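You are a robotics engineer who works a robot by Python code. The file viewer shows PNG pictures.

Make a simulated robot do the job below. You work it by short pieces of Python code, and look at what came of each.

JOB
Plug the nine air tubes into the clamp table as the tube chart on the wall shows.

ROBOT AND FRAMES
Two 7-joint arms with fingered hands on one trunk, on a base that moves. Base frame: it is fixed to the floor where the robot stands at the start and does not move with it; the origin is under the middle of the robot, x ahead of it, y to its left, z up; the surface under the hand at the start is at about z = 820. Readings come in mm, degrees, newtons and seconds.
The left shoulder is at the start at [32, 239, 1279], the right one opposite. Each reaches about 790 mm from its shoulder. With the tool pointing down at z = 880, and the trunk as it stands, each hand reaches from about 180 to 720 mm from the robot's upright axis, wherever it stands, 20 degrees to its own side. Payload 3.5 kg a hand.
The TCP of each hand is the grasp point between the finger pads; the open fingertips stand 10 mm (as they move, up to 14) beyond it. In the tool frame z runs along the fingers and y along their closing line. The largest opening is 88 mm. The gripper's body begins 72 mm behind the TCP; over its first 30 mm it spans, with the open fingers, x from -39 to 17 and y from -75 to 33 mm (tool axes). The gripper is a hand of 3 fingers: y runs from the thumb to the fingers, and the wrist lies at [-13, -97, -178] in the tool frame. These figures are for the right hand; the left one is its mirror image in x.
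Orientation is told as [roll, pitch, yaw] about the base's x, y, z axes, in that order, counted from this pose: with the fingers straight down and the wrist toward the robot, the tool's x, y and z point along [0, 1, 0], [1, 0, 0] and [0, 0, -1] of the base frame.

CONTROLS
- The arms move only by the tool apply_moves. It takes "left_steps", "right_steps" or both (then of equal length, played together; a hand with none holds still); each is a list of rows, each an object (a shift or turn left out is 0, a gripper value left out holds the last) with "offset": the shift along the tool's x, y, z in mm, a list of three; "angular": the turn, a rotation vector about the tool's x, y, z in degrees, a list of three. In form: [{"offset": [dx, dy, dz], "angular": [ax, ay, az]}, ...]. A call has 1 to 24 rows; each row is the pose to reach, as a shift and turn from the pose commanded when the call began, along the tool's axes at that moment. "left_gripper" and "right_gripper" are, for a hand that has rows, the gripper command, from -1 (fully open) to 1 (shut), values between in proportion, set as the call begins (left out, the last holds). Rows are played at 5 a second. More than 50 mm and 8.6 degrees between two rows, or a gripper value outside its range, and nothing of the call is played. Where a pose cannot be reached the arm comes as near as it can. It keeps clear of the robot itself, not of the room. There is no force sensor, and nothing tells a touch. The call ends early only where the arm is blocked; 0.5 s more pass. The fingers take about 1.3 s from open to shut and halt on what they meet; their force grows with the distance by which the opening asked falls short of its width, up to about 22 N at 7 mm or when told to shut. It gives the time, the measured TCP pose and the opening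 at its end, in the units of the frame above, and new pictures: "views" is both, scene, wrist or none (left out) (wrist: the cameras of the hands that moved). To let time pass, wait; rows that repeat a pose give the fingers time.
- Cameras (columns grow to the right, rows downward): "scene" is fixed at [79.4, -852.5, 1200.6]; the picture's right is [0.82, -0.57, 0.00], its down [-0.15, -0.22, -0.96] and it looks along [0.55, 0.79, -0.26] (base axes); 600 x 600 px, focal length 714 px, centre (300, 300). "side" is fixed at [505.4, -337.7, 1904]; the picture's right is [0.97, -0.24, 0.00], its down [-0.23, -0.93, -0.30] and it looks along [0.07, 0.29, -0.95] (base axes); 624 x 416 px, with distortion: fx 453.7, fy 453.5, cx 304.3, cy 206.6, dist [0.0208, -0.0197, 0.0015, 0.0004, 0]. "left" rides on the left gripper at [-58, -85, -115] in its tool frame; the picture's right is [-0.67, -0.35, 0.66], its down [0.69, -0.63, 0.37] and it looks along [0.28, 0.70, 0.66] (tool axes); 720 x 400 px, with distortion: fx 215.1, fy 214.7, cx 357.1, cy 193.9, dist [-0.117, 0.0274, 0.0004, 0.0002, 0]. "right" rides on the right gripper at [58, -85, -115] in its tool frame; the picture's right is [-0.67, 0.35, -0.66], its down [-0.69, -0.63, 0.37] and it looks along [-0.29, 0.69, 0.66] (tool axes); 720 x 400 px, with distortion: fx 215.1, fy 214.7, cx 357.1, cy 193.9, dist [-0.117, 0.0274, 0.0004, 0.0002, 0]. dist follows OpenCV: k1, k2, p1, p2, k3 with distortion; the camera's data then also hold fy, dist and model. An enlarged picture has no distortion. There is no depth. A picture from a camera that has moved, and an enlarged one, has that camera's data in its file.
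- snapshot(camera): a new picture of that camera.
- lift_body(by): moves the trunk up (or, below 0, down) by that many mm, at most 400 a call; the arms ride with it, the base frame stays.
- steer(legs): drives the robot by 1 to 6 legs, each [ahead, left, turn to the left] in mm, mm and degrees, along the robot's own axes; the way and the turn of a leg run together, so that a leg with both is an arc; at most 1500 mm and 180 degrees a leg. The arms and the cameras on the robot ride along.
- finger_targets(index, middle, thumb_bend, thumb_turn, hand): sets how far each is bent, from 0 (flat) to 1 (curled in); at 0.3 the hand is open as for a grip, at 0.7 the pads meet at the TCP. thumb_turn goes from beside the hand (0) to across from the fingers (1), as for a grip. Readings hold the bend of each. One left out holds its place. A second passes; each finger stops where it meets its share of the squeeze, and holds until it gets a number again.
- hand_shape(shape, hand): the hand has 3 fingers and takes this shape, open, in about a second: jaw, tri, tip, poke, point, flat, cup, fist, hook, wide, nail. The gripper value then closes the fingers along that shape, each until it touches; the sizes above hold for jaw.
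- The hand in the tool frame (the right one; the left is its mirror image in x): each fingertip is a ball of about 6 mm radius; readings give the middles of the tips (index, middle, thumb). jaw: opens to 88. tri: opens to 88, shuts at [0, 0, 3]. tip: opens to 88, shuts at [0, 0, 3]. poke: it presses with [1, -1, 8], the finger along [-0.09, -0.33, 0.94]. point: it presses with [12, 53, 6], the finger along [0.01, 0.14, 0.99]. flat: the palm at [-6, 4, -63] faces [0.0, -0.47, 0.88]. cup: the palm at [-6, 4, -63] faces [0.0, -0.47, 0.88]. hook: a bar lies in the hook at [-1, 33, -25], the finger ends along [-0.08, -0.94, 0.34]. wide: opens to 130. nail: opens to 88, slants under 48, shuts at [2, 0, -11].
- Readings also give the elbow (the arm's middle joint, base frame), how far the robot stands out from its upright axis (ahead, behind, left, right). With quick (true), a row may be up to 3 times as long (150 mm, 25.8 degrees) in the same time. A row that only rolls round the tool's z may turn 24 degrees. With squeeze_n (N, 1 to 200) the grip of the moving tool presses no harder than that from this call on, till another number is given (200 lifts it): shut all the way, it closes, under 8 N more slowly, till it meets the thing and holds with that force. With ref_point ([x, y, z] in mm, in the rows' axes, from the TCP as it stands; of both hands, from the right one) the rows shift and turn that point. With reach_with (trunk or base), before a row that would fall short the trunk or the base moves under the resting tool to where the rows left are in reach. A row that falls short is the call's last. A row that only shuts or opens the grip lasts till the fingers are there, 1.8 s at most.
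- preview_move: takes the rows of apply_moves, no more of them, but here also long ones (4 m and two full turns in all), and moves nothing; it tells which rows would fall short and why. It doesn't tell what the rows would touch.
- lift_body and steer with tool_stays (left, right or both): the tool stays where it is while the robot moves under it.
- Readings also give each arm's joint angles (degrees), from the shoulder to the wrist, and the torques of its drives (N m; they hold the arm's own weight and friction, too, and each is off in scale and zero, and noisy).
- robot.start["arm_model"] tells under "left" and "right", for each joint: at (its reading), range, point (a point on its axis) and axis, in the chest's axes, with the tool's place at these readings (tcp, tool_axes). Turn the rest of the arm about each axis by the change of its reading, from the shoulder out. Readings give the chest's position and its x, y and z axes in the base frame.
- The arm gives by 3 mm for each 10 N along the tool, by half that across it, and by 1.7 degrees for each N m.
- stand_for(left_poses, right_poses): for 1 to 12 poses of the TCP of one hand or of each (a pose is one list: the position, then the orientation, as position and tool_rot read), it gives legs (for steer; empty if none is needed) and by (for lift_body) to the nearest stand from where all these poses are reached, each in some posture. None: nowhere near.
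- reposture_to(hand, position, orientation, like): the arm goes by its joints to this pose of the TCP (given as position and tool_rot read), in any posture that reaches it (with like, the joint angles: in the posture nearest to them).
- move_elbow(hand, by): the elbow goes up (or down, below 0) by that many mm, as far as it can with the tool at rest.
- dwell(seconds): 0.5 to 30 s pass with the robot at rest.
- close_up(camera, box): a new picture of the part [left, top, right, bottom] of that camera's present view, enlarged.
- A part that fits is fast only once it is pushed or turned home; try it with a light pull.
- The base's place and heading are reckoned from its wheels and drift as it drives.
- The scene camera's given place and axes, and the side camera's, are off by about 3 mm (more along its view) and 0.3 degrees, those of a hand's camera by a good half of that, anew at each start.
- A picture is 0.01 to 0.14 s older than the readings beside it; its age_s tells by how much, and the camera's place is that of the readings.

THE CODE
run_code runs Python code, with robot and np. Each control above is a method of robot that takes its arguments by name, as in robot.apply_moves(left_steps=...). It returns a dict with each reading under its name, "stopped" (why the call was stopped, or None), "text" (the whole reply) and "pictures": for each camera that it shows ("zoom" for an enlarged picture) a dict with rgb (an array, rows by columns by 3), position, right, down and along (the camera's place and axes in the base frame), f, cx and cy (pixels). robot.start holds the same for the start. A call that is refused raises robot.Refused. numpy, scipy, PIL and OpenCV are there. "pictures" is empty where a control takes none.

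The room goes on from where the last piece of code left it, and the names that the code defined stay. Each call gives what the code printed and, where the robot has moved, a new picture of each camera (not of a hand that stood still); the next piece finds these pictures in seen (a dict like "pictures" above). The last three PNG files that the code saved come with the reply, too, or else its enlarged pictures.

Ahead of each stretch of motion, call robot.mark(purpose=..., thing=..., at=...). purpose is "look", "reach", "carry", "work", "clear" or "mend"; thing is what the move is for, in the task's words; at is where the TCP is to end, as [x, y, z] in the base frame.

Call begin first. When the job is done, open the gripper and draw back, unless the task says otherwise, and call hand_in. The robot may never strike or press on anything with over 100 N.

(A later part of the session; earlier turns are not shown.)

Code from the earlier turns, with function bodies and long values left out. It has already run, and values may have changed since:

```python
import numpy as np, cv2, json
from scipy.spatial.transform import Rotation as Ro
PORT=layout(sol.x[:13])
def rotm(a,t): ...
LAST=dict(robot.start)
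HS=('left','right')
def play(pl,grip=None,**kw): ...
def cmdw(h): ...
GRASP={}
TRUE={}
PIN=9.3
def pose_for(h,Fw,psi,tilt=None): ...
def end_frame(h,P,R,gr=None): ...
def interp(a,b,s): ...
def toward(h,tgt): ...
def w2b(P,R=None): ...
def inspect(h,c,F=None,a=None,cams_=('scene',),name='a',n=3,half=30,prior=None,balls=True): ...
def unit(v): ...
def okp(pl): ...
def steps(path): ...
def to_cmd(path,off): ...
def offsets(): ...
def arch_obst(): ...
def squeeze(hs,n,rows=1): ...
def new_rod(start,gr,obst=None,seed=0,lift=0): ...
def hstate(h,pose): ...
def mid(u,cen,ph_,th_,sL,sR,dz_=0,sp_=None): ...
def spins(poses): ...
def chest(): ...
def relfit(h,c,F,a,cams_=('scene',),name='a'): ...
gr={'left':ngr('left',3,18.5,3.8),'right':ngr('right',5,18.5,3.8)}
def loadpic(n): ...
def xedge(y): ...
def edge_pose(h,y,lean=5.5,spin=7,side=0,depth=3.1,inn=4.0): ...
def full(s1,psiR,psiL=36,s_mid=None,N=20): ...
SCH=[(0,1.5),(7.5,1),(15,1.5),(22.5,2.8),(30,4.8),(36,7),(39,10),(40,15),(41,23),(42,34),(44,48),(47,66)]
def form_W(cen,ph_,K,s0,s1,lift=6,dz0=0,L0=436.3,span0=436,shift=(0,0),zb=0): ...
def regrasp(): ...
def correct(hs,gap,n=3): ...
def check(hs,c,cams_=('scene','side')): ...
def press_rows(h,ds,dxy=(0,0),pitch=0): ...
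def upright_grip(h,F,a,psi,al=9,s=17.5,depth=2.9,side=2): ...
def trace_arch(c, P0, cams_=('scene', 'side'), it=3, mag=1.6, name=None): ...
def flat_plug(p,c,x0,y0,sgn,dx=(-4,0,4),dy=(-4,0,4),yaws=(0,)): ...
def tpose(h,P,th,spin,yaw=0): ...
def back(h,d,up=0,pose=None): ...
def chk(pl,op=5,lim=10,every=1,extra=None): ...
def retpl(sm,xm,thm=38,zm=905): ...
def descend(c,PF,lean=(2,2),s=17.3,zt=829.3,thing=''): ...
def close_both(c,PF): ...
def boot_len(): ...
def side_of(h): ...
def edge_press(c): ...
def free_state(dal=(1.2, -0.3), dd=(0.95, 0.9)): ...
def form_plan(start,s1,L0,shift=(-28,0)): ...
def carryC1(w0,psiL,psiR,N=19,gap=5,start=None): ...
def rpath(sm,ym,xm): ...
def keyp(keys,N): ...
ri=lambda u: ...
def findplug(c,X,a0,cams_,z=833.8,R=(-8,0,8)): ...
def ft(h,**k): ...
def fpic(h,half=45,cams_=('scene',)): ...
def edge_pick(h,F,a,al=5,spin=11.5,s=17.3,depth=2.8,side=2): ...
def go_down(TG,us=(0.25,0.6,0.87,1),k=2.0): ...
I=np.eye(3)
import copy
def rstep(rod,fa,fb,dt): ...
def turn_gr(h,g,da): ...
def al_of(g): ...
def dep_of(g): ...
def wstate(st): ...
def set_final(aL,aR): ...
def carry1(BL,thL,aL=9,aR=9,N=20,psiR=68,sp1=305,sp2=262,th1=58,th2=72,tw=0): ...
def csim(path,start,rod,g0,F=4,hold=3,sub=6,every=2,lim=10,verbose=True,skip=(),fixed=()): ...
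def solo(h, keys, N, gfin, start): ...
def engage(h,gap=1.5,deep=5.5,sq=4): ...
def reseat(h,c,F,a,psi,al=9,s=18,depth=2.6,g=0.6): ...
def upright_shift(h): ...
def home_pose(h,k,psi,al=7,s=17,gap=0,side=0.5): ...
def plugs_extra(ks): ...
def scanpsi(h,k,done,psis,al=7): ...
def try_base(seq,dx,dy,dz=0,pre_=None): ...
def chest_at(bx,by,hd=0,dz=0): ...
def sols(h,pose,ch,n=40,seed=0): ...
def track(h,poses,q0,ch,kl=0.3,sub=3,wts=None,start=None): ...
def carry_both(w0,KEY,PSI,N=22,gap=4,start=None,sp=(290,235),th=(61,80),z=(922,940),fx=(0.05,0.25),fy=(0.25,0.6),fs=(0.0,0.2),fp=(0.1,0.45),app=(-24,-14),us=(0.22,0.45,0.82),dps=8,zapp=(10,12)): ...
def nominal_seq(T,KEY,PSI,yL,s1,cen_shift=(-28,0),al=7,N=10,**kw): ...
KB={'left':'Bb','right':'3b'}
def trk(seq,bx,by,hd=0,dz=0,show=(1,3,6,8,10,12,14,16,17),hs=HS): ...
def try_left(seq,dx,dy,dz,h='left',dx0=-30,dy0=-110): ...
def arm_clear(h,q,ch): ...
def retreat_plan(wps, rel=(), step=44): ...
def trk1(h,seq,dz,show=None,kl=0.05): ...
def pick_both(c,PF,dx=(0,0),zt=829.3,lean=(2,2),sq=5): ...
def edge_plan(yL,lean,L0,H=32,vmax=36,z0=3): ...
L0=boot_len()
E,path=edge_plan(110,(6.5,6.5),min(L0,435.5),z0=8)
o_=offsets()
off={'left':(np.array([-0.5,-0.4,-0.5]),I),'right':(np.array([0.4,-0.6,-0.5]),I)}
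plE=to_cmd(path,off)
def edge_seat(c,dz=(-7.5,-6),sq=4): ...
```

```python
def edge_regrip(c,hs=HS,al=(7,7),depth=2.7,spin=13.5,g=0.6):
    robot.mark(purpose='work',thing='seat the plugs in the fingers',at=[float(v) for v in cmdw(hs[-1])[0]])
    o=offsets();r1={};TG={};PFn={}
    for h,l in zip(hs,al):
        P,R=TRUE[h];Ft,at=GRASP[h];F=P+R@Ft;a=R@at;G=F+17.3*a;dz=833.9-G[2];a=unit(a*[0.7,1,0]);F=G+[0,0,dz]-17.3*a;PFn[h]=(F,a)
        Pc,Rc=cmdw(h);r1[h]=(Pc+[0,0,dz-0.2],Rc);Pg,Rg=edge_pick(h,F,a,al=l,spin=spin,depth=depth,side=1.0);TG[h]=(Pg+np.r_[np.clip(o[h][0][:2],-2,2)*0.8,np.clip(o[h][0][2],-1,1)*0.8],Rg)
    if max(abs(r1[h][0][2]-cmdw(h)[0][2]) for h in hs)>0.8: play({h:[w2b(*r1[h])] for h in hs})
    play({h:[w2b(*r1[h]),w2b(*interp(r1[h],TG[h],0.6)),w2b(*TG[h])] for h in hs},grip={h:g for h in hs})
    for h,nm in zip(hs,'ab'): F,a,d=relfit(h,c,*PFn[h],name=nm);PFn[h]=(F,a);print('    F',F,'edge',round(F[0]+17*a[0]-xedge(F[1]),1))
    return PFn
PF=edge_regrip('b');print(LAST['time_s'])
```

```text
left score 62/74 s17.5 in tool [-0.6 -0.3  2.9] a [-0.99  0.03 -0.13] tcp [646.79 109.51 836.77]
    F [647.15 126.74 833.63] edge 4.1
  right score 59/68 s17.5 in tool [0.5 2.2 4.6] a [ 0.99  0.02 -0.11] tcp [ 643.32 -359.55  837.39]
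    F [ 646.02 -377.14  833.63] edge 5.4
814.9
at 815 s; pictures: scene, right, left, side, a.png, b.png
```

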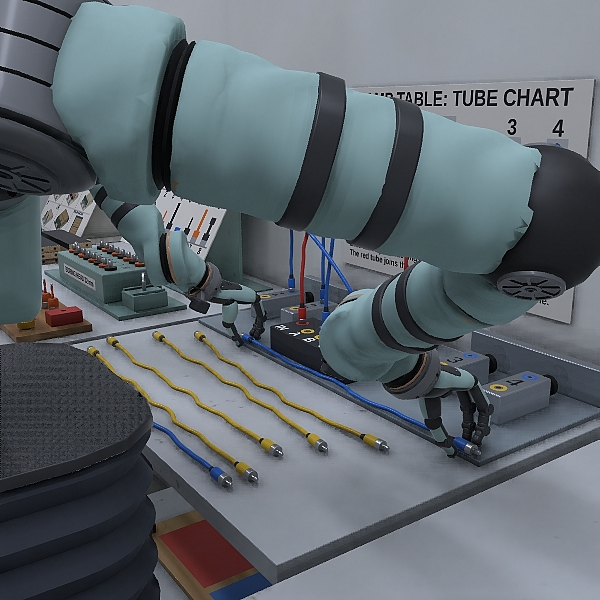

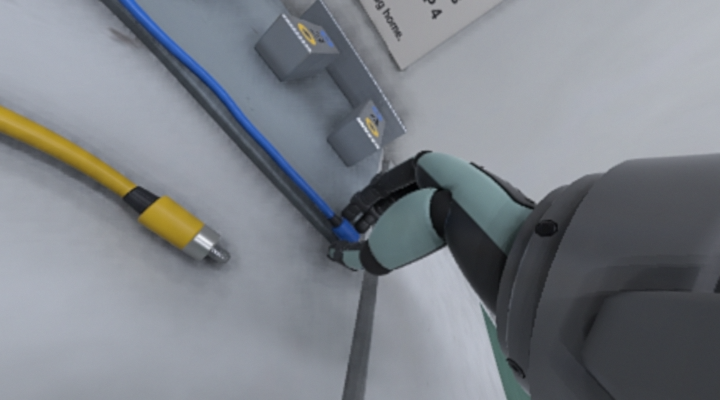

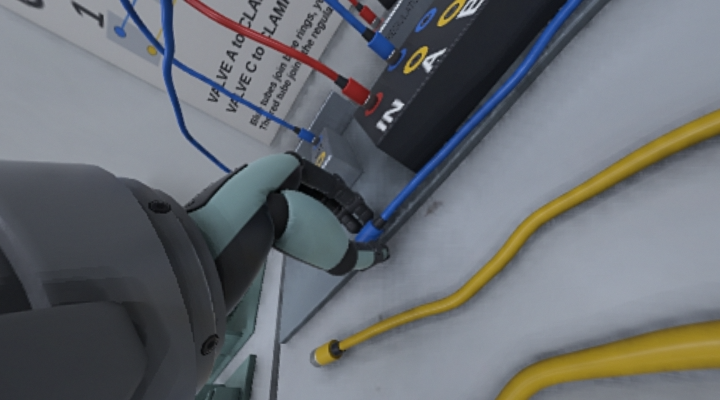

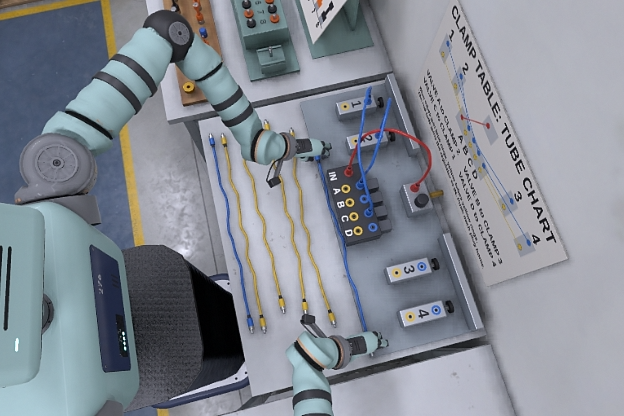

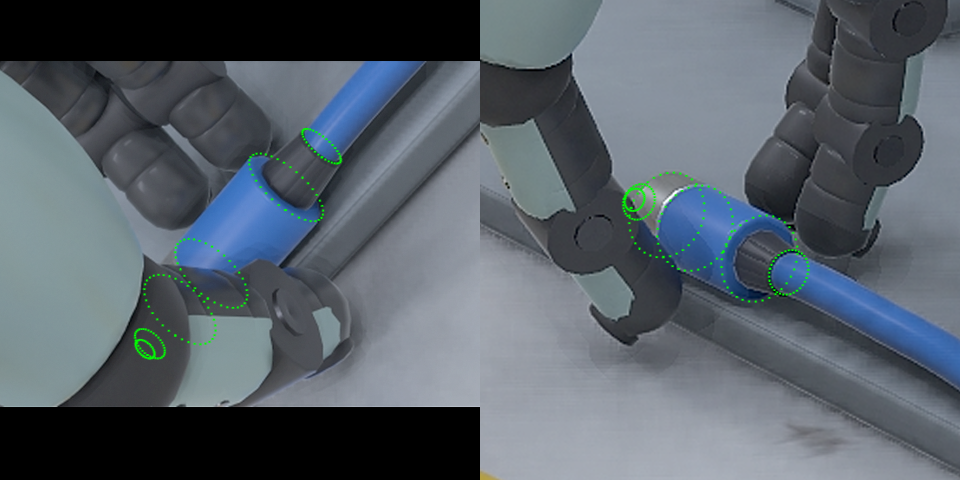

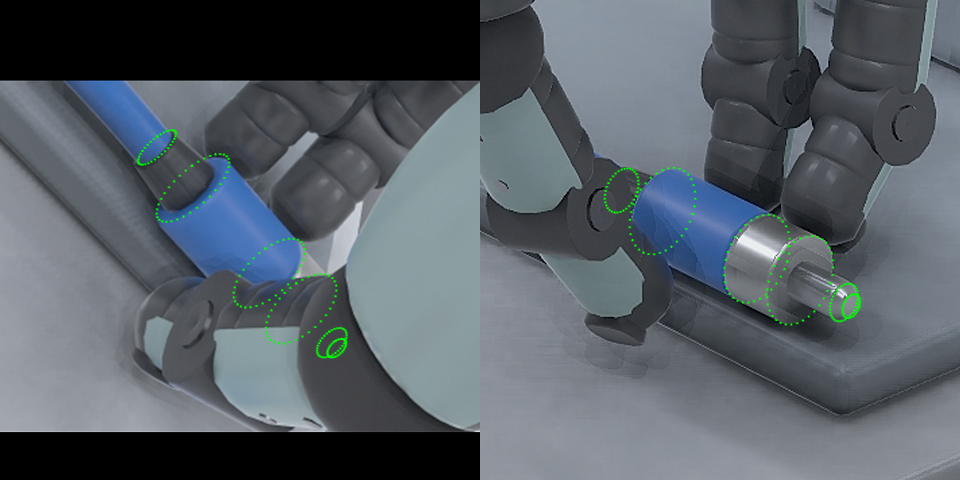

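```python
def centre_close(c,PF,hs=HS,depth=2.8,sq=4):
    rows={}
    for h in hs:
        P,R=TRUE[h];F,a=PF[h];d=R.T@(F+17.3*a-P)-[0,-0.5,depth];Pc,Rc=cmdw(h)
        if np.abs(d).max()>0.8: rows[h]=[w2b(Pc+R@d,Rc)]
    if rows: play(rows)
    squeeze(hs,sq)
    for h,nm in zip(hs,'ab'): F,a=PF[h];PF[h]=inspect(h,c,F,a,name=nm)
centre_close('b',PF);print(LAST['time_s'])
```

```text
squeeze 4 left open 8.4 tips [[-5.5, 11.0, 3.9], [9.8, 9.8, 3.4], [-0.2, -11.3, 3.2]] pos [644.9, 109.6, 837.6] [('left_bend', [0.65, 0.66, 0.66, 1.0])] time_s: 816.7
 squeeze 4 right open 8.4 tips [[5.1, 10.0, 4.5], [-8.9, 11.0, 2.9], [-0.3, -12.1, 2.9]] pos [646.3, -360.1, 836.4] [('right_bend', [0.66, 0.65, 0.66, 1.0])] time_s: 816.7
  pnp left 5 d [-0.25 -0.27 -0.4  -0.03  0.02 -0.  ] rms 0.28
  left score 55/63 {'left': 29, 'scene': 34} off [-0.01  0.    0.01  0.01] sd [0.34 0.32 0.26 0.19 0.13]
    F [646.16 126.56 834.43] a [ 0.04 -1.    0.  ] | s at TCP 17.0 yz [-0.2   2.23] alpha 6.5 side 4.3
  pnp right 2 d [-1.18 -0.25  0.06 -0.   -0.01  0.01] rms 0.29
  right score 47/52 {'right': 29, 'scene': 23} off [ 0.07 -0.08 -0.01  0.  ] sd [0.45 0.45 0.33 0.41 0.29]
    F [ 646.79 -377.71  834.42] a [ 0.03  1.   -0.02] | s at TCP 17.1 yz [0.35 1.99] alpha 5.9 side 0.5
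816.7
at 817 s; pictures: scene, right, left, side, a.png, b.png
```

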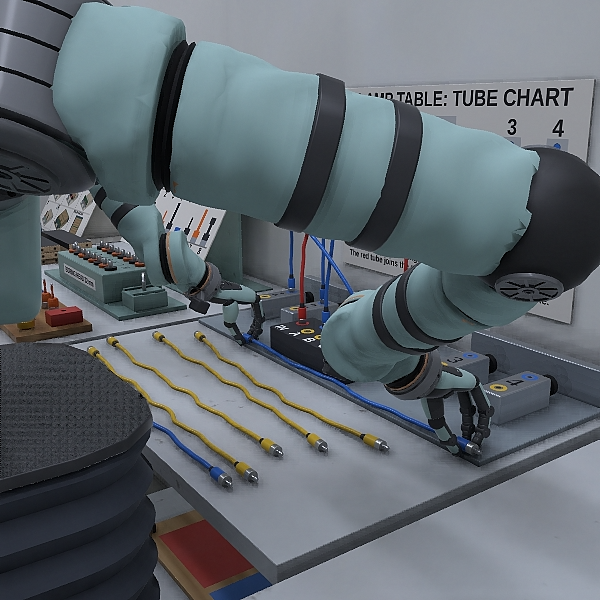

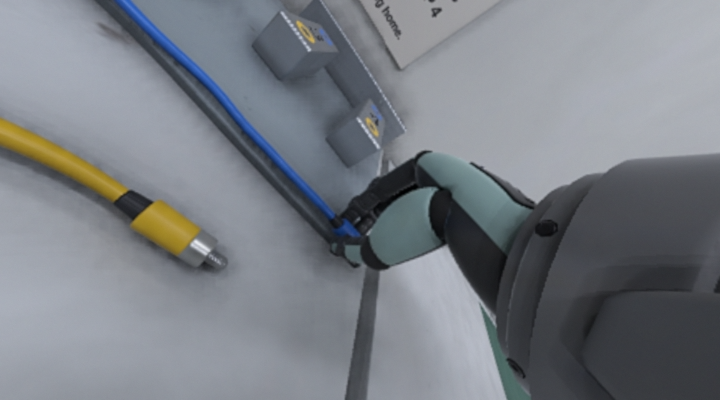

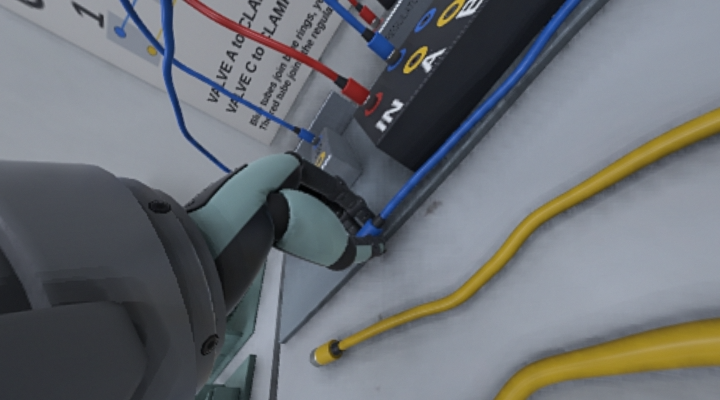

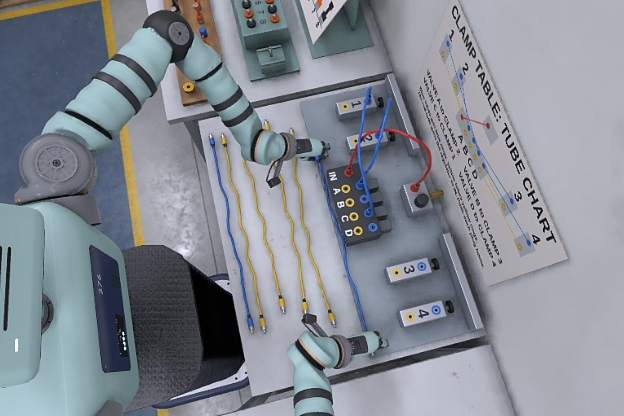

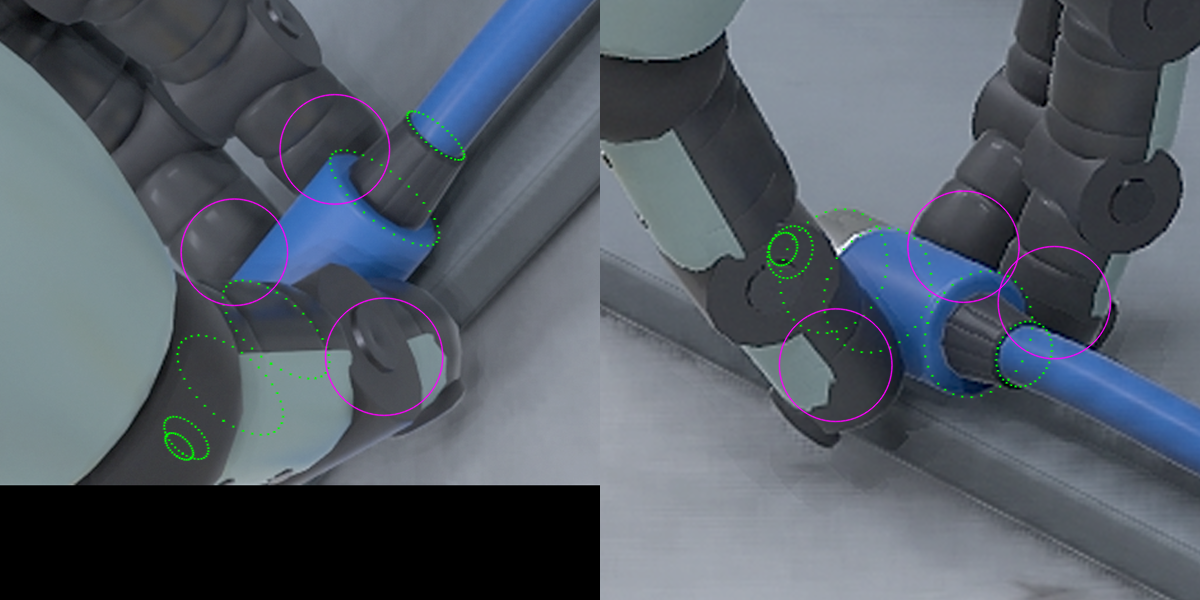

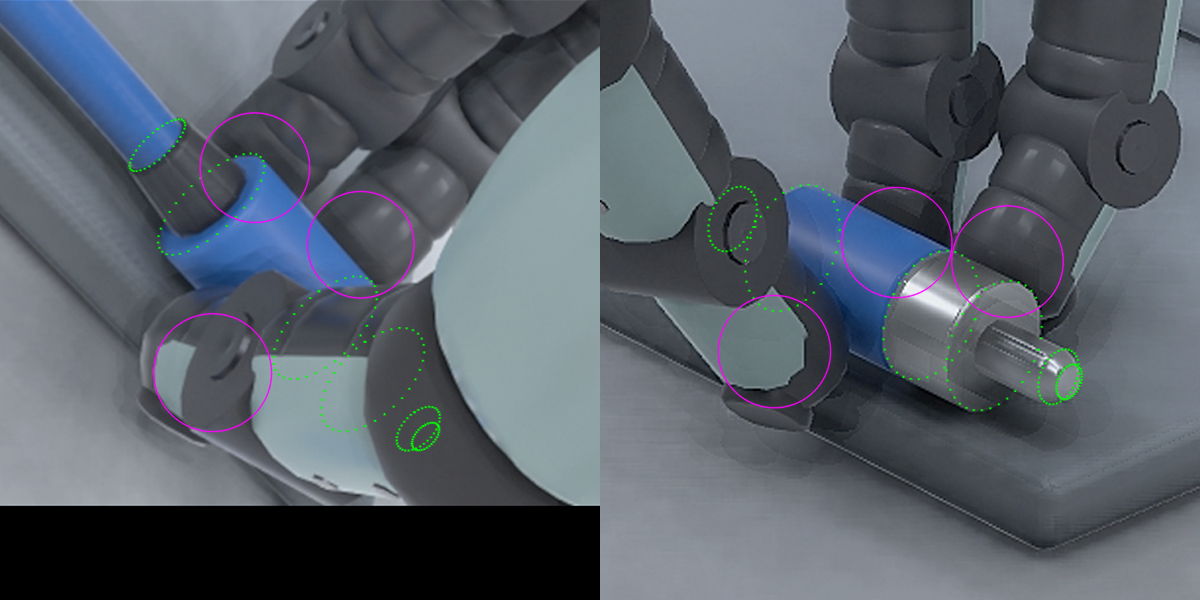

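```python
SFR=[0,.05,.10,.15,.21,.30,.43,.56,.69,.81,.92,1]
def form_W(cen,ph_,K,s0,s1,lift=6,dz0=0,L0=436.3,span0=436,shift=(0,0),zb=0):
    W=[];n=len(SCH)-1
    for i,(t,dl) in enumerate(SCH):
        u=i/n;z=max(826+0.35*t+1.5,824.8+43*np.sin(np.radians(t)))+zb+lift*min(1,i/2);z=max(z,cen[2]+min(i,3)*2.5) if i else cen[2];sR=s0+(s1-s0)*SFR[i];e=np.clip((i-0.5)/5.5,0,1);e=e*e*(3-2*e)
        W.append(mid(u,[cen[0]+shift[0]*e,cen[1]+shift[1]*u*u,z],ph_,t,K+sR,sR,dz0*max(0,1-i/5),L0-dl if i else span0))
    return W
KEY=dict(KB);PSI={'left':85,'right':37}
start,w_=regrasp();L0=boot_len();print(L0,spins(start))
p1,w0=form_plan(start,s1=-20,L0=436.0,shift=(-30,0));p1={h:p1[h][1:] for h in HS}
off=offsets();print({h:off[h][0].round(1) for h in HS},steps({h:[start[h]]+p1[h] for h in HS}))
g_start=dict(gr);rod0=new_rod(start,g_start);g1,rod1,o=csim(p1,start,rod0,g_start,every=4)
gnow=dict(g1);set_final(7,6);st2={h:p1[h][-1] for h in HS};rod1.obst=arch_obst()[::2]
p2=carry_both(wstate(st2),KEY,PSI,N=26,start=st2,fs=(0,0.13),th=(62,83),us=(0.2,0.4,0.84),sp=(295,225));print(steps({h:[st2[h]]+p2[h] for h in HS}))
g2,rod2,o=csim(p2,st2,rod1,g1,hold=6,every=3,lim=7)
full={h:p1[h]+p2[h]+[(p2[h][-1][0]-[0,0,26],p2[h][-1][1])] for h in HS};print(okp(to_cmd(full,off)))
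gr.update(g_start)
```

```text
436.3313992945683 ([np.float64(13.416970616583905), np.float64(13.685270619307742)], np.float64(0.003695174163043096), np.float64(436.33047262212034))
{'left': array([-0.1, -0.9,  0.1]), 'right': array([1.5, 1.5, 0.3])} {'left': (np.float64(9.6), np.float64(7.8)), 'right': (np.float64(9.6), np.float64(8.1))}
 4 L al -8.9 tw +0.5 sd +1.0 a= 3.9 | R al -9.1 tw -0.1 sd -1.0 a= 3.1 | mid [ 631. -126.  876.] gap 78 [] []
 8 L al -1.8 tw +0.0 sd -0.0 a= 1.7 | R al -1.8 tw -0.1 sd -0.1 a= 0.9 | mid [ 615. -126.  921.] gap 85 [] []
12 L al +0.5 tw -0.1 sd +0.8 a= 2.1 | R al +0.5 tw -0.1 sd -0.9 a= 1.2 | mid [ 613. -126.  971.] gap 86 [] []
14 L al +0.4 tw -0.1 sd +0.8 a= 2.2 | R al +0.5 tw -0.0 sd -0.9 a= 1.4 | mid [ 613. -126.  971.] gap 86 [] []
{'left': (np.float64(15.0), np.float64(8.6)), 'right': (np.float64(14.8), np.float64(5.9))}
 3 L al +2.7 tw -0.2 sd +1.6 a= 3.0 | R al +2.6 tw -0.0 sd -1.7 a= 2.1 | mid [ 615. -126. 1026.] gap 83 [] []
 6 L al +2.8 tw -0.2 sd +1.4 a= 4.0 | R al +2.7 tw -0.0 sd -1.5 a= 3.0 | mid [ 624. -127. 1069.] gap 83 [] []
 9 L al +1.3 tw +0.3 sd +0.7 a= 4.8 | R al +1.2 tw +0.4 sd -0.7 a= 3.8 | mid [ 645. -127. 1096.] gap 78 [] []
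12 L al +1.5 tw +0.7 sd +0.3 a= 5.6 | R al +1.4 tw +0.9 sd -0.4 a= 4.4 | mid [ 672. -128. 1101.] gap 65 [] []
15 L al +1.1 tw +1.3 sd -0.2 a= 6.3 | R al +1.0 tw +1.7 sd -0.0 a= 5.1 | mid [ 703. -127. 1099.] gap 48 [] []
18 L al +0.5 tw +1.6 sd -0.3 a= 7.0 | R al +0.5 tw +2.0 sd +0.0 a= 5.6 | mid [ 732. -126. 1096.] gap 29 [] []
21 L al +0.2 tw +1.4 sd -0.1 a= 7.5 | R al +0.1 tw +1.6 sd -0.2 a= 6.1 | mid [ 752. -127. 1092.] gap 10 [] []
24 L al +9.0 tw -0.2 sd +2.3 a= 9.1 | R al +1.3 tw +1.1 sd -2.3 a= 6.6 | mid [ 749. -134. 1084.] gap 0 [] []
27 L al +6.8 tw -0.6 sd +1.7 a=12.3 | R al +1.8 tw +0.1 sd -2.8 a= 7.5 | mid [ 733. -141. 1076.] gap 1 [(6.3, 'middle', 'plug Ab')] []
30 L al +4.4 tw -0.8 sd +1.9 a=14.8 | R al +1.6 tw -0.2 sd -2.7 a= 8.5 | mid [ 731. -143. 1076.] gap 2 [(6.3, 'middle', 'plug Ab')] []
32 L al +3.1 tw -0.9 sd +2.0 a=16.1 | R al +1.5 tw -0.3 sd -2.6 a= 9.1 | mid [ 731. -143. 1076.] gap 2 [(6.3, 'middle', 'plug Ab')] []
(True, 'every row is in reach')
at 817 s; pictures: scene, side
```

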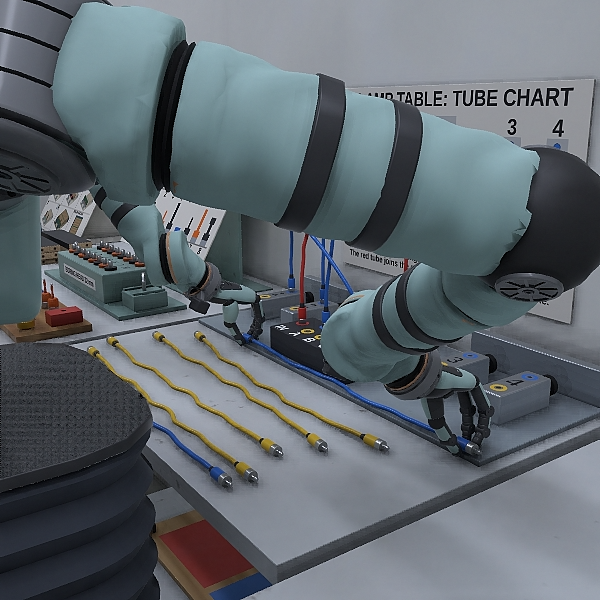

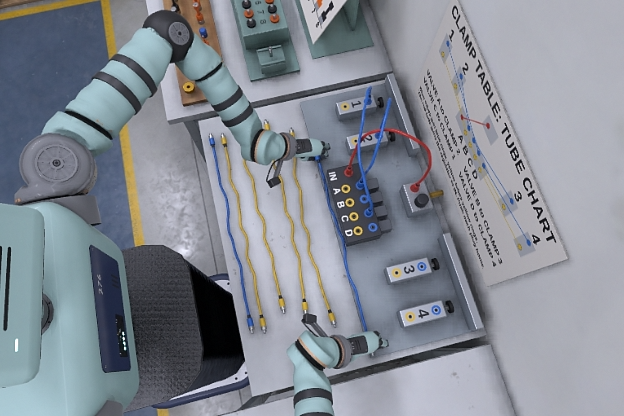

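```python
off={'left':(np.array([-0.1,-0.7,0.]),off['left'][1]),'right':(np.array([0.8,0.9,0.2]),off['right'][1])}
robot.mark(purpose='carry',thing='blue tube B-3',at=[float(v) for v in p1['right'][-1][0]])
play(to_cmd(p1,off),squeeze_n=4)
print(LAST['time_s'],[LAST[h+'_joint angles'] for h in HS])
for h,nm in zip(HS,'ab'): inspect(h,'b',name=nm)
```

```text
819.4 [[65.4, 69.5, -96.9, 78.3, -24.8, 38.5, 136.5], [88.7, 51.3, -124.4, 89.7, 33.2, 13.5, 116.3]]
  pnp left 16 d [ 0.81  0.34 -0.82  0.04  0.03 -0.08] rms 0.26
  left score 59/66 {'left': 29, 'scene': 37} off [ 0.01  0.02  0.01 -0.02] sd [0.17 0.19 0.2  0.11 0.13]
    F [617.84  84.19 844.72] a [-0.02 -0.73  0.68] | s at TCP 17.2 yz [0.15 2.44] alpha 2.4 side 4.5
  pnp right 15 d [-0.02 -0.13 -0.58 -0.02  0.02 -0.15] rms 0.33
  right score 47/51 {'right': 29, 'scene': 22} off [-0.02  0.02  0.03 -0.02] sd [0.25 0.29 0.31 0.2  0.28]
    F [ 618.83 -334.88  845.77] a [-0.06  0.7   0.71] | s at TCP 17.3 yz [0.12 2.08] alpha 3.7 side -2.3
at 819 s; pictures: scene, right, left, side, a.png, b.png
```

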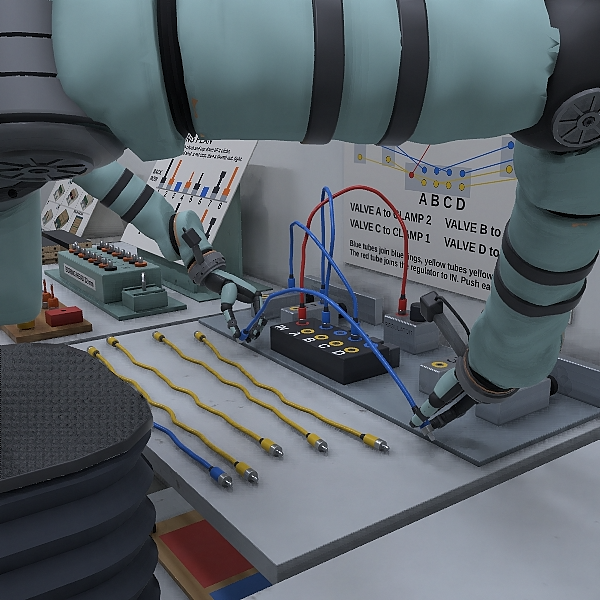

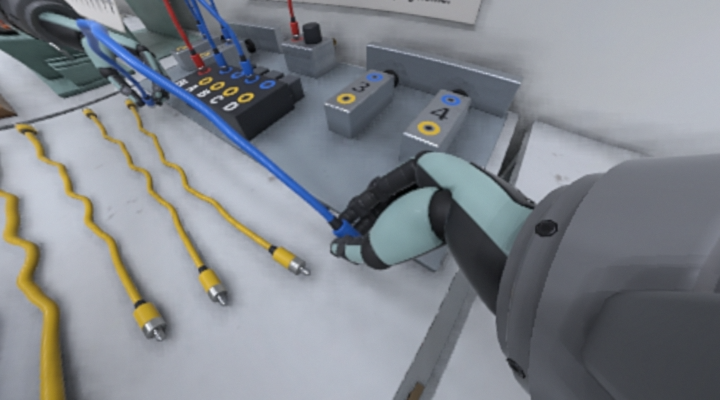

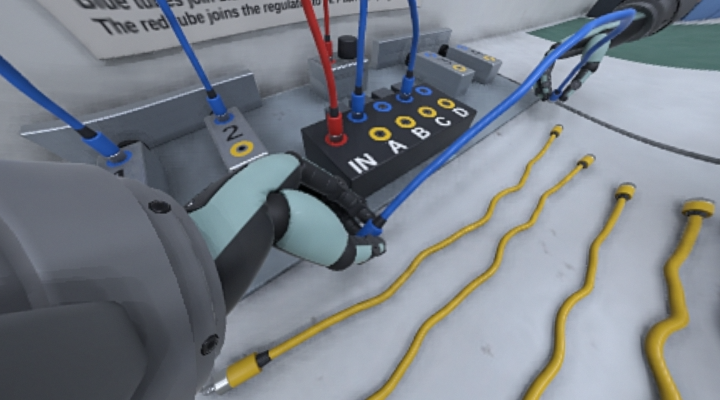

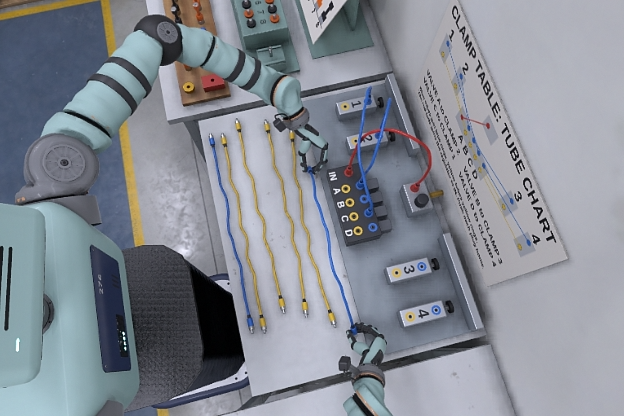

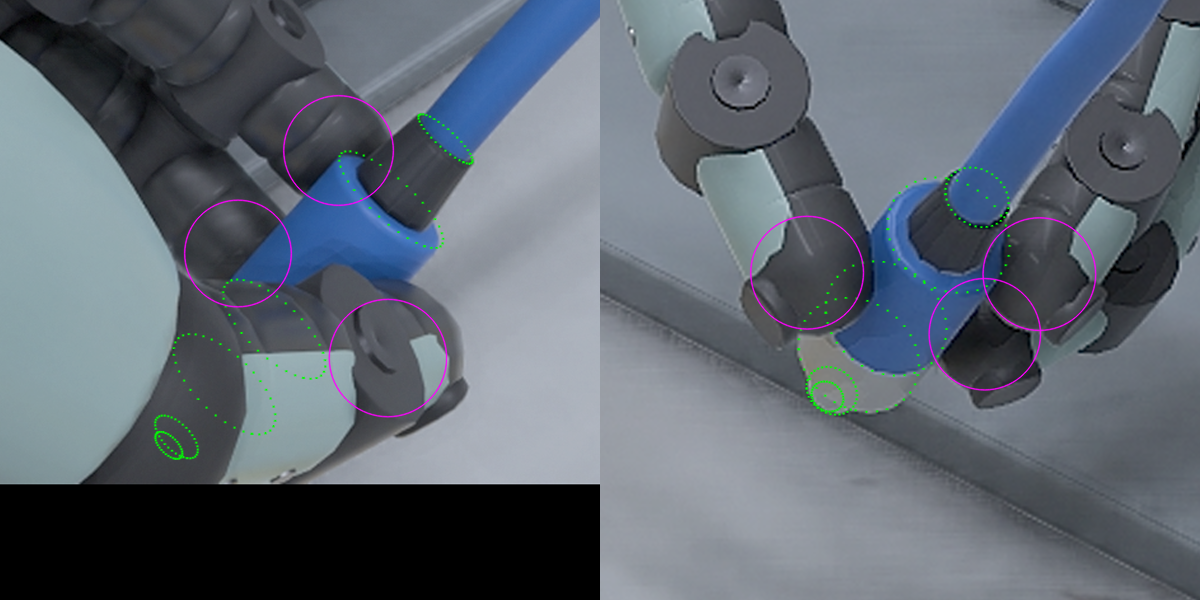

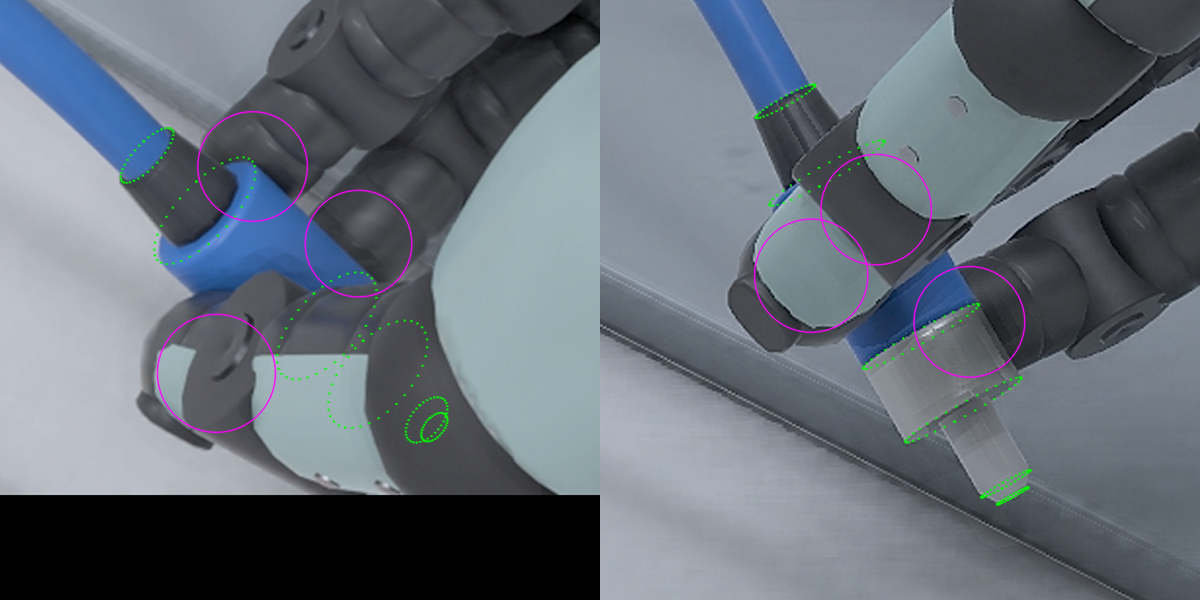

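```python
def resample(path,start,amax=8.0,dmax=22,ease=(0.5,),out=(0.8,0.55,0.3)):
    hs=list(path);seq={h:[start[h]]+path[h] for h in hs};n=len(seq[hs[0]])
    d=np.array([max(max(np.degrees(Ro.from_matrix(seq[h][i+1][1]@seq[h][i][1].T).magnitude())/amax,np.linalg.norm(seq[h][i+1][0]-seq[h][i][0])/dmax) for h in hs) for i in range(n-1)])+1e-6;s=np.r_[0,np.cumsum(d)]
    m=max(0,int(np.ceil(s[-1]-sum(ease)-sum(out))));w=np.r_[ease,np.ones(m),out];t=np.cumsum(w)/w.sum()*s[-1];res={h:[] for h in hs}
    for x in t:
        i=min(n-2,np.searchsorted(s,x)-1);u=min(1,(x-s[i])/d[i])
        for h in hs: res[h].append(interp(seq[h][i],seq[h][i+1],u))
    return res
def relax(rod,st,g,n=10):
    rod=copy.deepcopy(rod)
    for k in range(n): rstep(rod,*[end_frame(h,*st[h],g[h]) for h in HS],0.1)
    return rod
st2,_=regrasp();gnow=dict(gr);rod1=relax(rod1,st2,gnow);set_final(7.5,6.5)
for h in HS: gr[h]=(gr[h][0]+[0,0,-0.3],gr[h][1])
p2=carry_both(wstate(st2),KEY,PSI,N=60,start=None,fs=(0,0.13),th=(64,85),us=(0.2,0.4,0.84),sp=(305,228),gap=4.5);p2=resample(p2,st2);print(len(p2['left']),steps({h:[st2[h]]+p2[h] for h in HS}))
g2,rod2,o=csim(p2,st2,rod1,gnow,hold=3,every=3,lim=7)
o_=offsets();print({h:o_[h][0].round(1) for h in HS});off={h:(np.clip(o_[h][0],-1.5,1.5)*0.6,o_[h][1]) for h in HS}
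full={h:p2[h]+[(p2[h][-1][0]-[0,0,26],p2[h][-1][1])] for h in HS};print(okp(to_cmd(full,off)))
for h in HS: print([x[0].round().astype(int).tolist() for x in track(h,to_cmd(full,off)[h],LAST[h+'_joint angles'],chest(),kl=0.05)[4::6]])
```

```text
20 {'left': (np.float64(21.2), np.float64(7.7)), 'right': (np.float64(20.9), np.float64(7.1))}
 3 L al +1.6 tw -0.1 sd +1.1 a= 2.9 | R al +1.4 tw +0.1 sd -1.2 a= 4.1 | mid [ 618. -128. 1040.] gap 83 [] []
 6 L al +0.8 tw +0.3 sd +0.6 a= 3.5 | R al +0.5 tw +0.4 sd -0.6 a= 4.7 | mid [ 640. -129. 1091.] gap 80 [] []
 9 L al +1.5 tw +0.9 sd +0.2 a= 4.1 | R al +1.2 tw +1.2 sd -0.3 a= 5.3 | mid [ 676. -130. 1100.] gap 64 [] []
12 L al +1.3 tw +1.3 sd -0.3 a= 4.8 | R al +0.9 tw +1.7 sd +0.1 a= 5.9 | mid [ 707. -128. 1099.] gap 46 [] []
15 L al +0.8 tw +1.6 sd -0.5 a= 5.4 | R al +0.4 tw +2.0 sd +0.3 a= 6.5 | mid [ 735. -127. 1096.] gap 26 [] []
18 L al +8.9 tw +0.4 sd +2.7 a= 6.1 | R al +0.5 tw +2.1 sd -1.4 a= 6.9 | mid [ 762. -127. 1089.] gap -1 [] []
21 L al +9.6 tw -0.3 sd +1.4 a=10.2 | R al +1.9 tw +0.5 sd -3.1 a= 7.8 | mid [ 732. -141. 1076.] gap 1 [(6.6, 'middle', 'plug Ab')] []
23 L al +7.4 tw -0.7 sd +1.5 a=12.4 | R al +1.8 tw +0.1 sd -2.9 a= 8.5 | mid [ 730. -142. 1076.] gap 1 [(6.6, 'middle', 'plug Ab')] []
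{'left': array([ 0.3, -1.4,  1.2]), 'right': array([ 0.4,  1.6, -0.1])}
(True, 'every row is in reach')
[[52, 68, -78, 81, -5, 44, 123], [9, 34, -21, 101, 21, -7, 95], [17, -23, 31, 96, -36, 4, 70]]
[[81, 47, -114, 76, 30, 40, 113], [68, 37, -96, 61, 42, 37, 105], [36, 6, -19, 61, 54, -6, 52]]
at 819 s; pictures: scene, side
```

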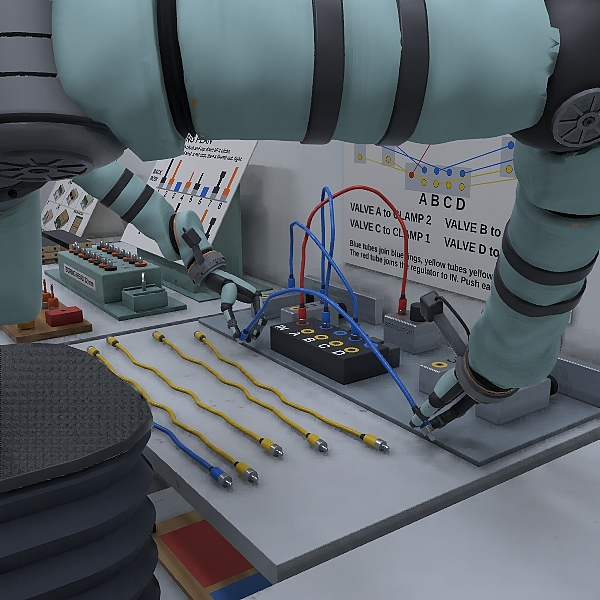

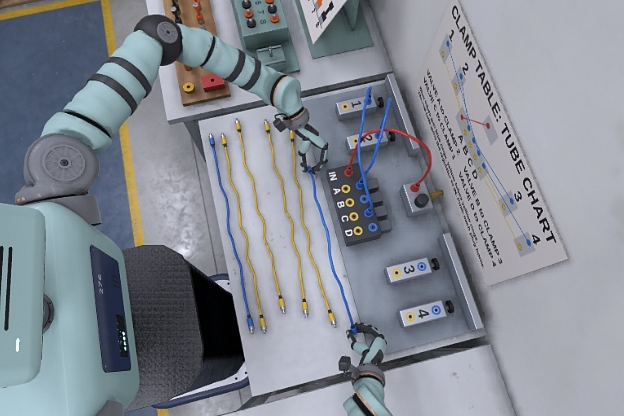

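```python
robot.mark(purpose='carry',thing='blue tube B-3 to its ports',at=[float(v) for v in p2['left'][-1][0]])
play(to_cmd(p2,off),squeeze_n=4)
print(LAST['time_s'],[LAST[h+'_joint angles'] for h in HS],LAST['left_elbow'])
_=check(HS,'b')
```

```text
825.1 [[28.8, 11.3, -39.5, 76.6, 89.7, 89.3, -32.3], [36.4, -7.0, -0.4, 55.4, 42.2, -2.9, 43.5]] [315.0, 62.3, 939.7]
  pnp left 6 d [-0.49  0.85 -0.45  0.01 -0.03 -0.12] rms 0.24
  left score 52/64 {'left': 28, 'scene': 21, 'side': 15} off [ 0.02  0.02  0.06  0.01 -0.08 -0.06] sd [0.23 0.24 0.21 0.24 0.24]
    F [726.49 -39.5  881.37] a [-0.19  0.04  0.98] | s at TCP 18.1 yz [0.54 0.03] alpha 18.2 side 5.7
   >> left Bb tip [ 3.45 -2.1   4.75] tilt [-11.    2.2] open 9.8
  pnp right 2 d [-0.68  0.04 -0.75 -0.03  0.01  0.07] rms 0.21
  right score 69/84 {'right': 29, 'scene': 23, 'side': 32} off [-0.02 -0.2  -0.    0.01 -0.01 -0.  ] sd [0.21 0.18 0.24 0.1  0.14]
    F [ 805.37 -226.77  881.89] a [-0.   -0.03  1.  ] | s at TCP 16.6 yz [0.53 1.89] alpha 7.7 side -1.2
   >> right 3b tip [-0.73 -0.46  5.06] tilt [-0.1 -1.8] open 9.2
at 825 s; pictures: scene, right, left, side, a.png, b.png
```

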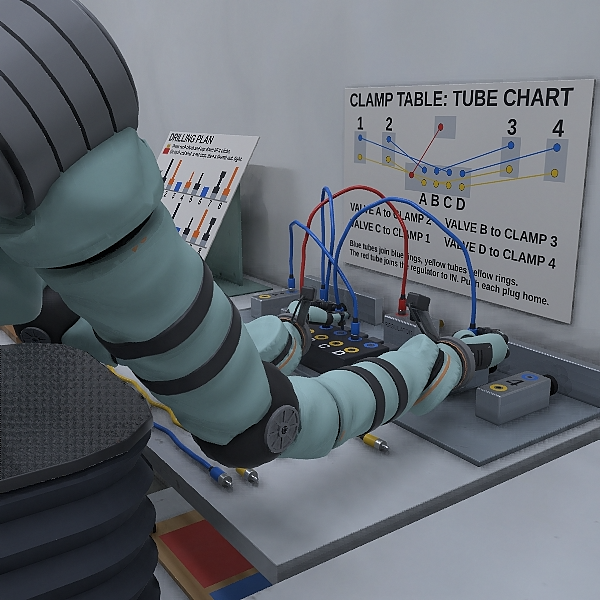

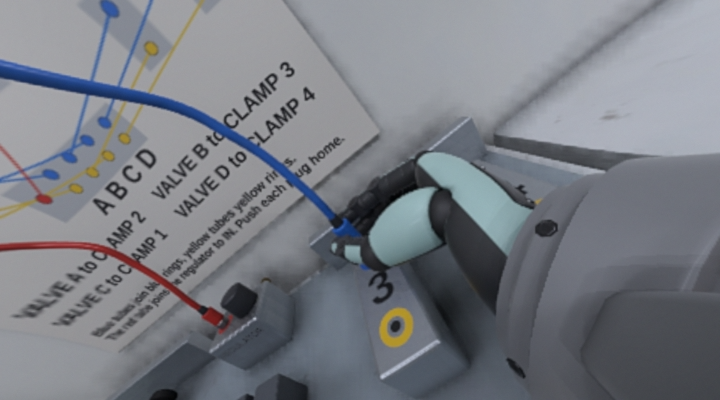

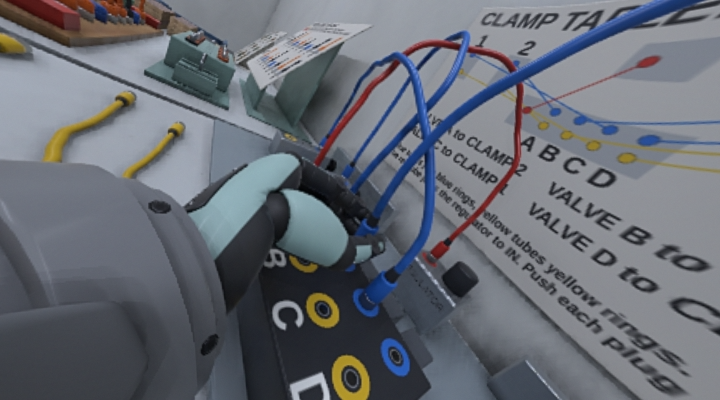

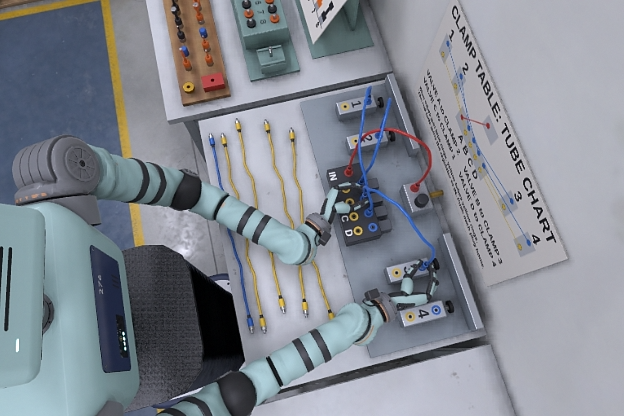

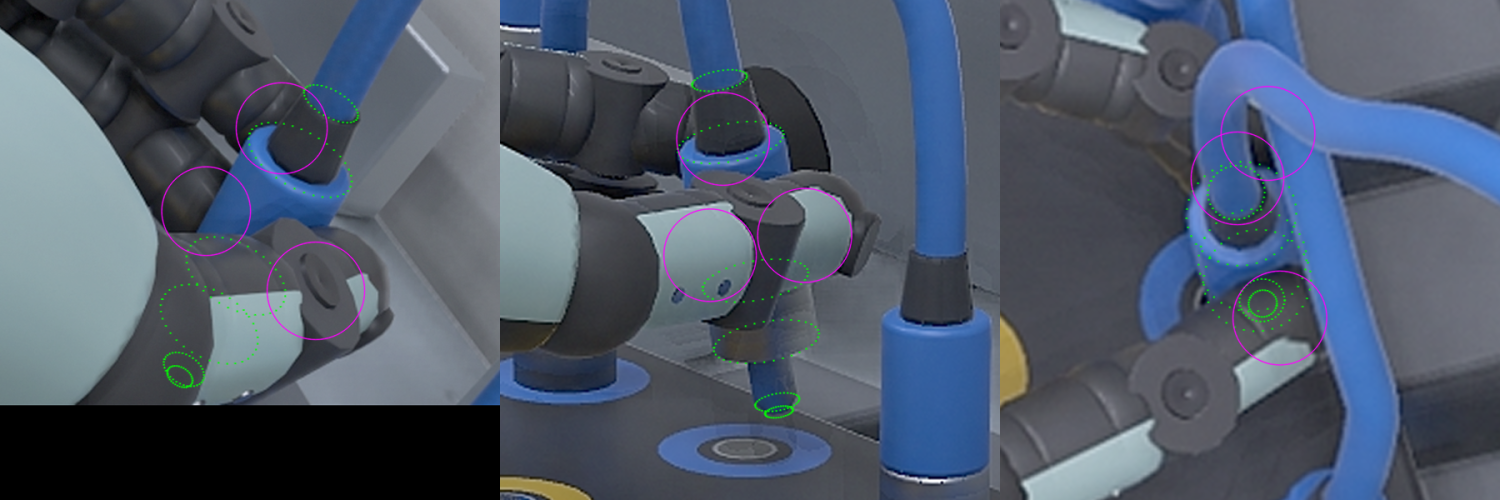

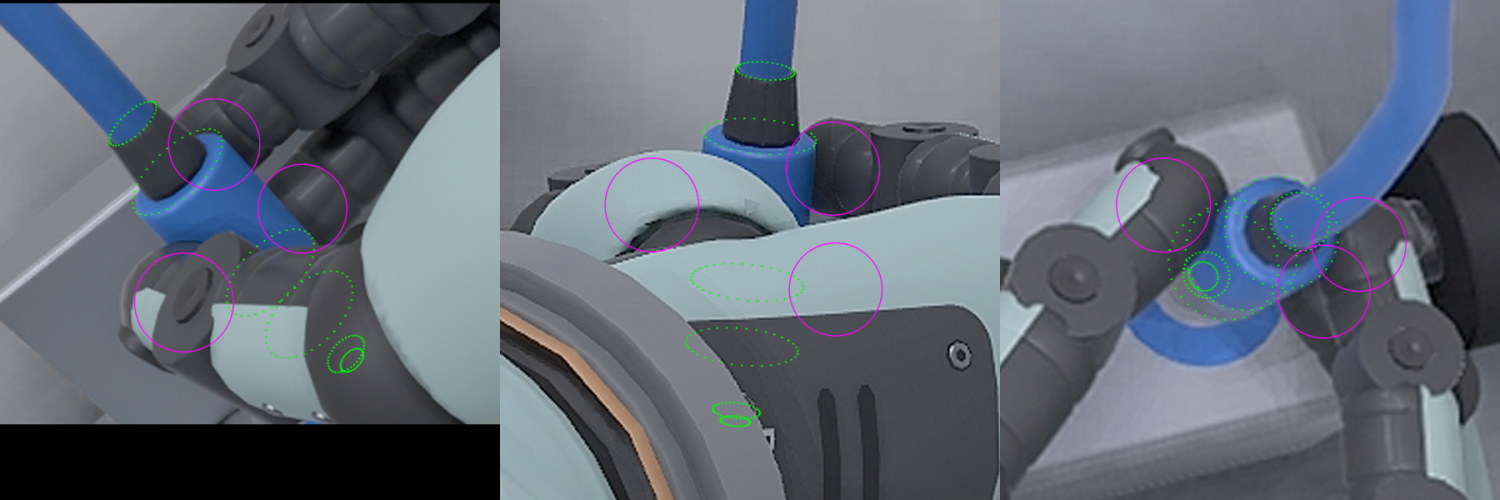

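```python
h='left';tl=unit(np.array([-0.05,0,1]));tg=toward(h,pose_for(h,PORT['Bb']+[-0.2,0,1.6]+PIN*tl,PSI[h],tilt=tl));c0=cmdw(h);Pr,Rr=cmdw('right')
us=(0.35,0.8,1)
robot.mark(purpose='work',thing='plug into valve B blue',at=[float(v) for v in tg[0]])
pl={'left':[w2b(*interp(c0,tg,u)) for u in us],'right':[w2b(Pr+np.array([-48,-4,7])*u,rotm([0,0,1],np.radians(-14*u))@Rr) for u in (0.4,0.82,1)]}
print(okp(pl)[0]);play(pl,squeeze_n=4);print(LAST['time_s'])
_=check(['left'],'b')
```

```text
True
827.5
  pnp left 6 d [-1.01  0.9   0.42 -0.05 -0.07 -0.08] rms 0.35
  left score 55/64 {'left': 28, 'scene': 18, 'side': 18} off [ 0.07  0.06  0.02 -0.   -0.1  -0.09] sd [0.2  0.23 0.22 0.21 0.18]
    F [725.35 -37.13 877.72] a [-0.19  0.01  0.98] | s at TCP 19.0 yz [ 0.64 -0.97] alpha 26.0 side 5.7
   >> left Bb tip [2.27 0.53 1.08] tilt [-10.7   0.5] open 9.8
at 828 s; pictures: scene, right, left, side, a.png
```

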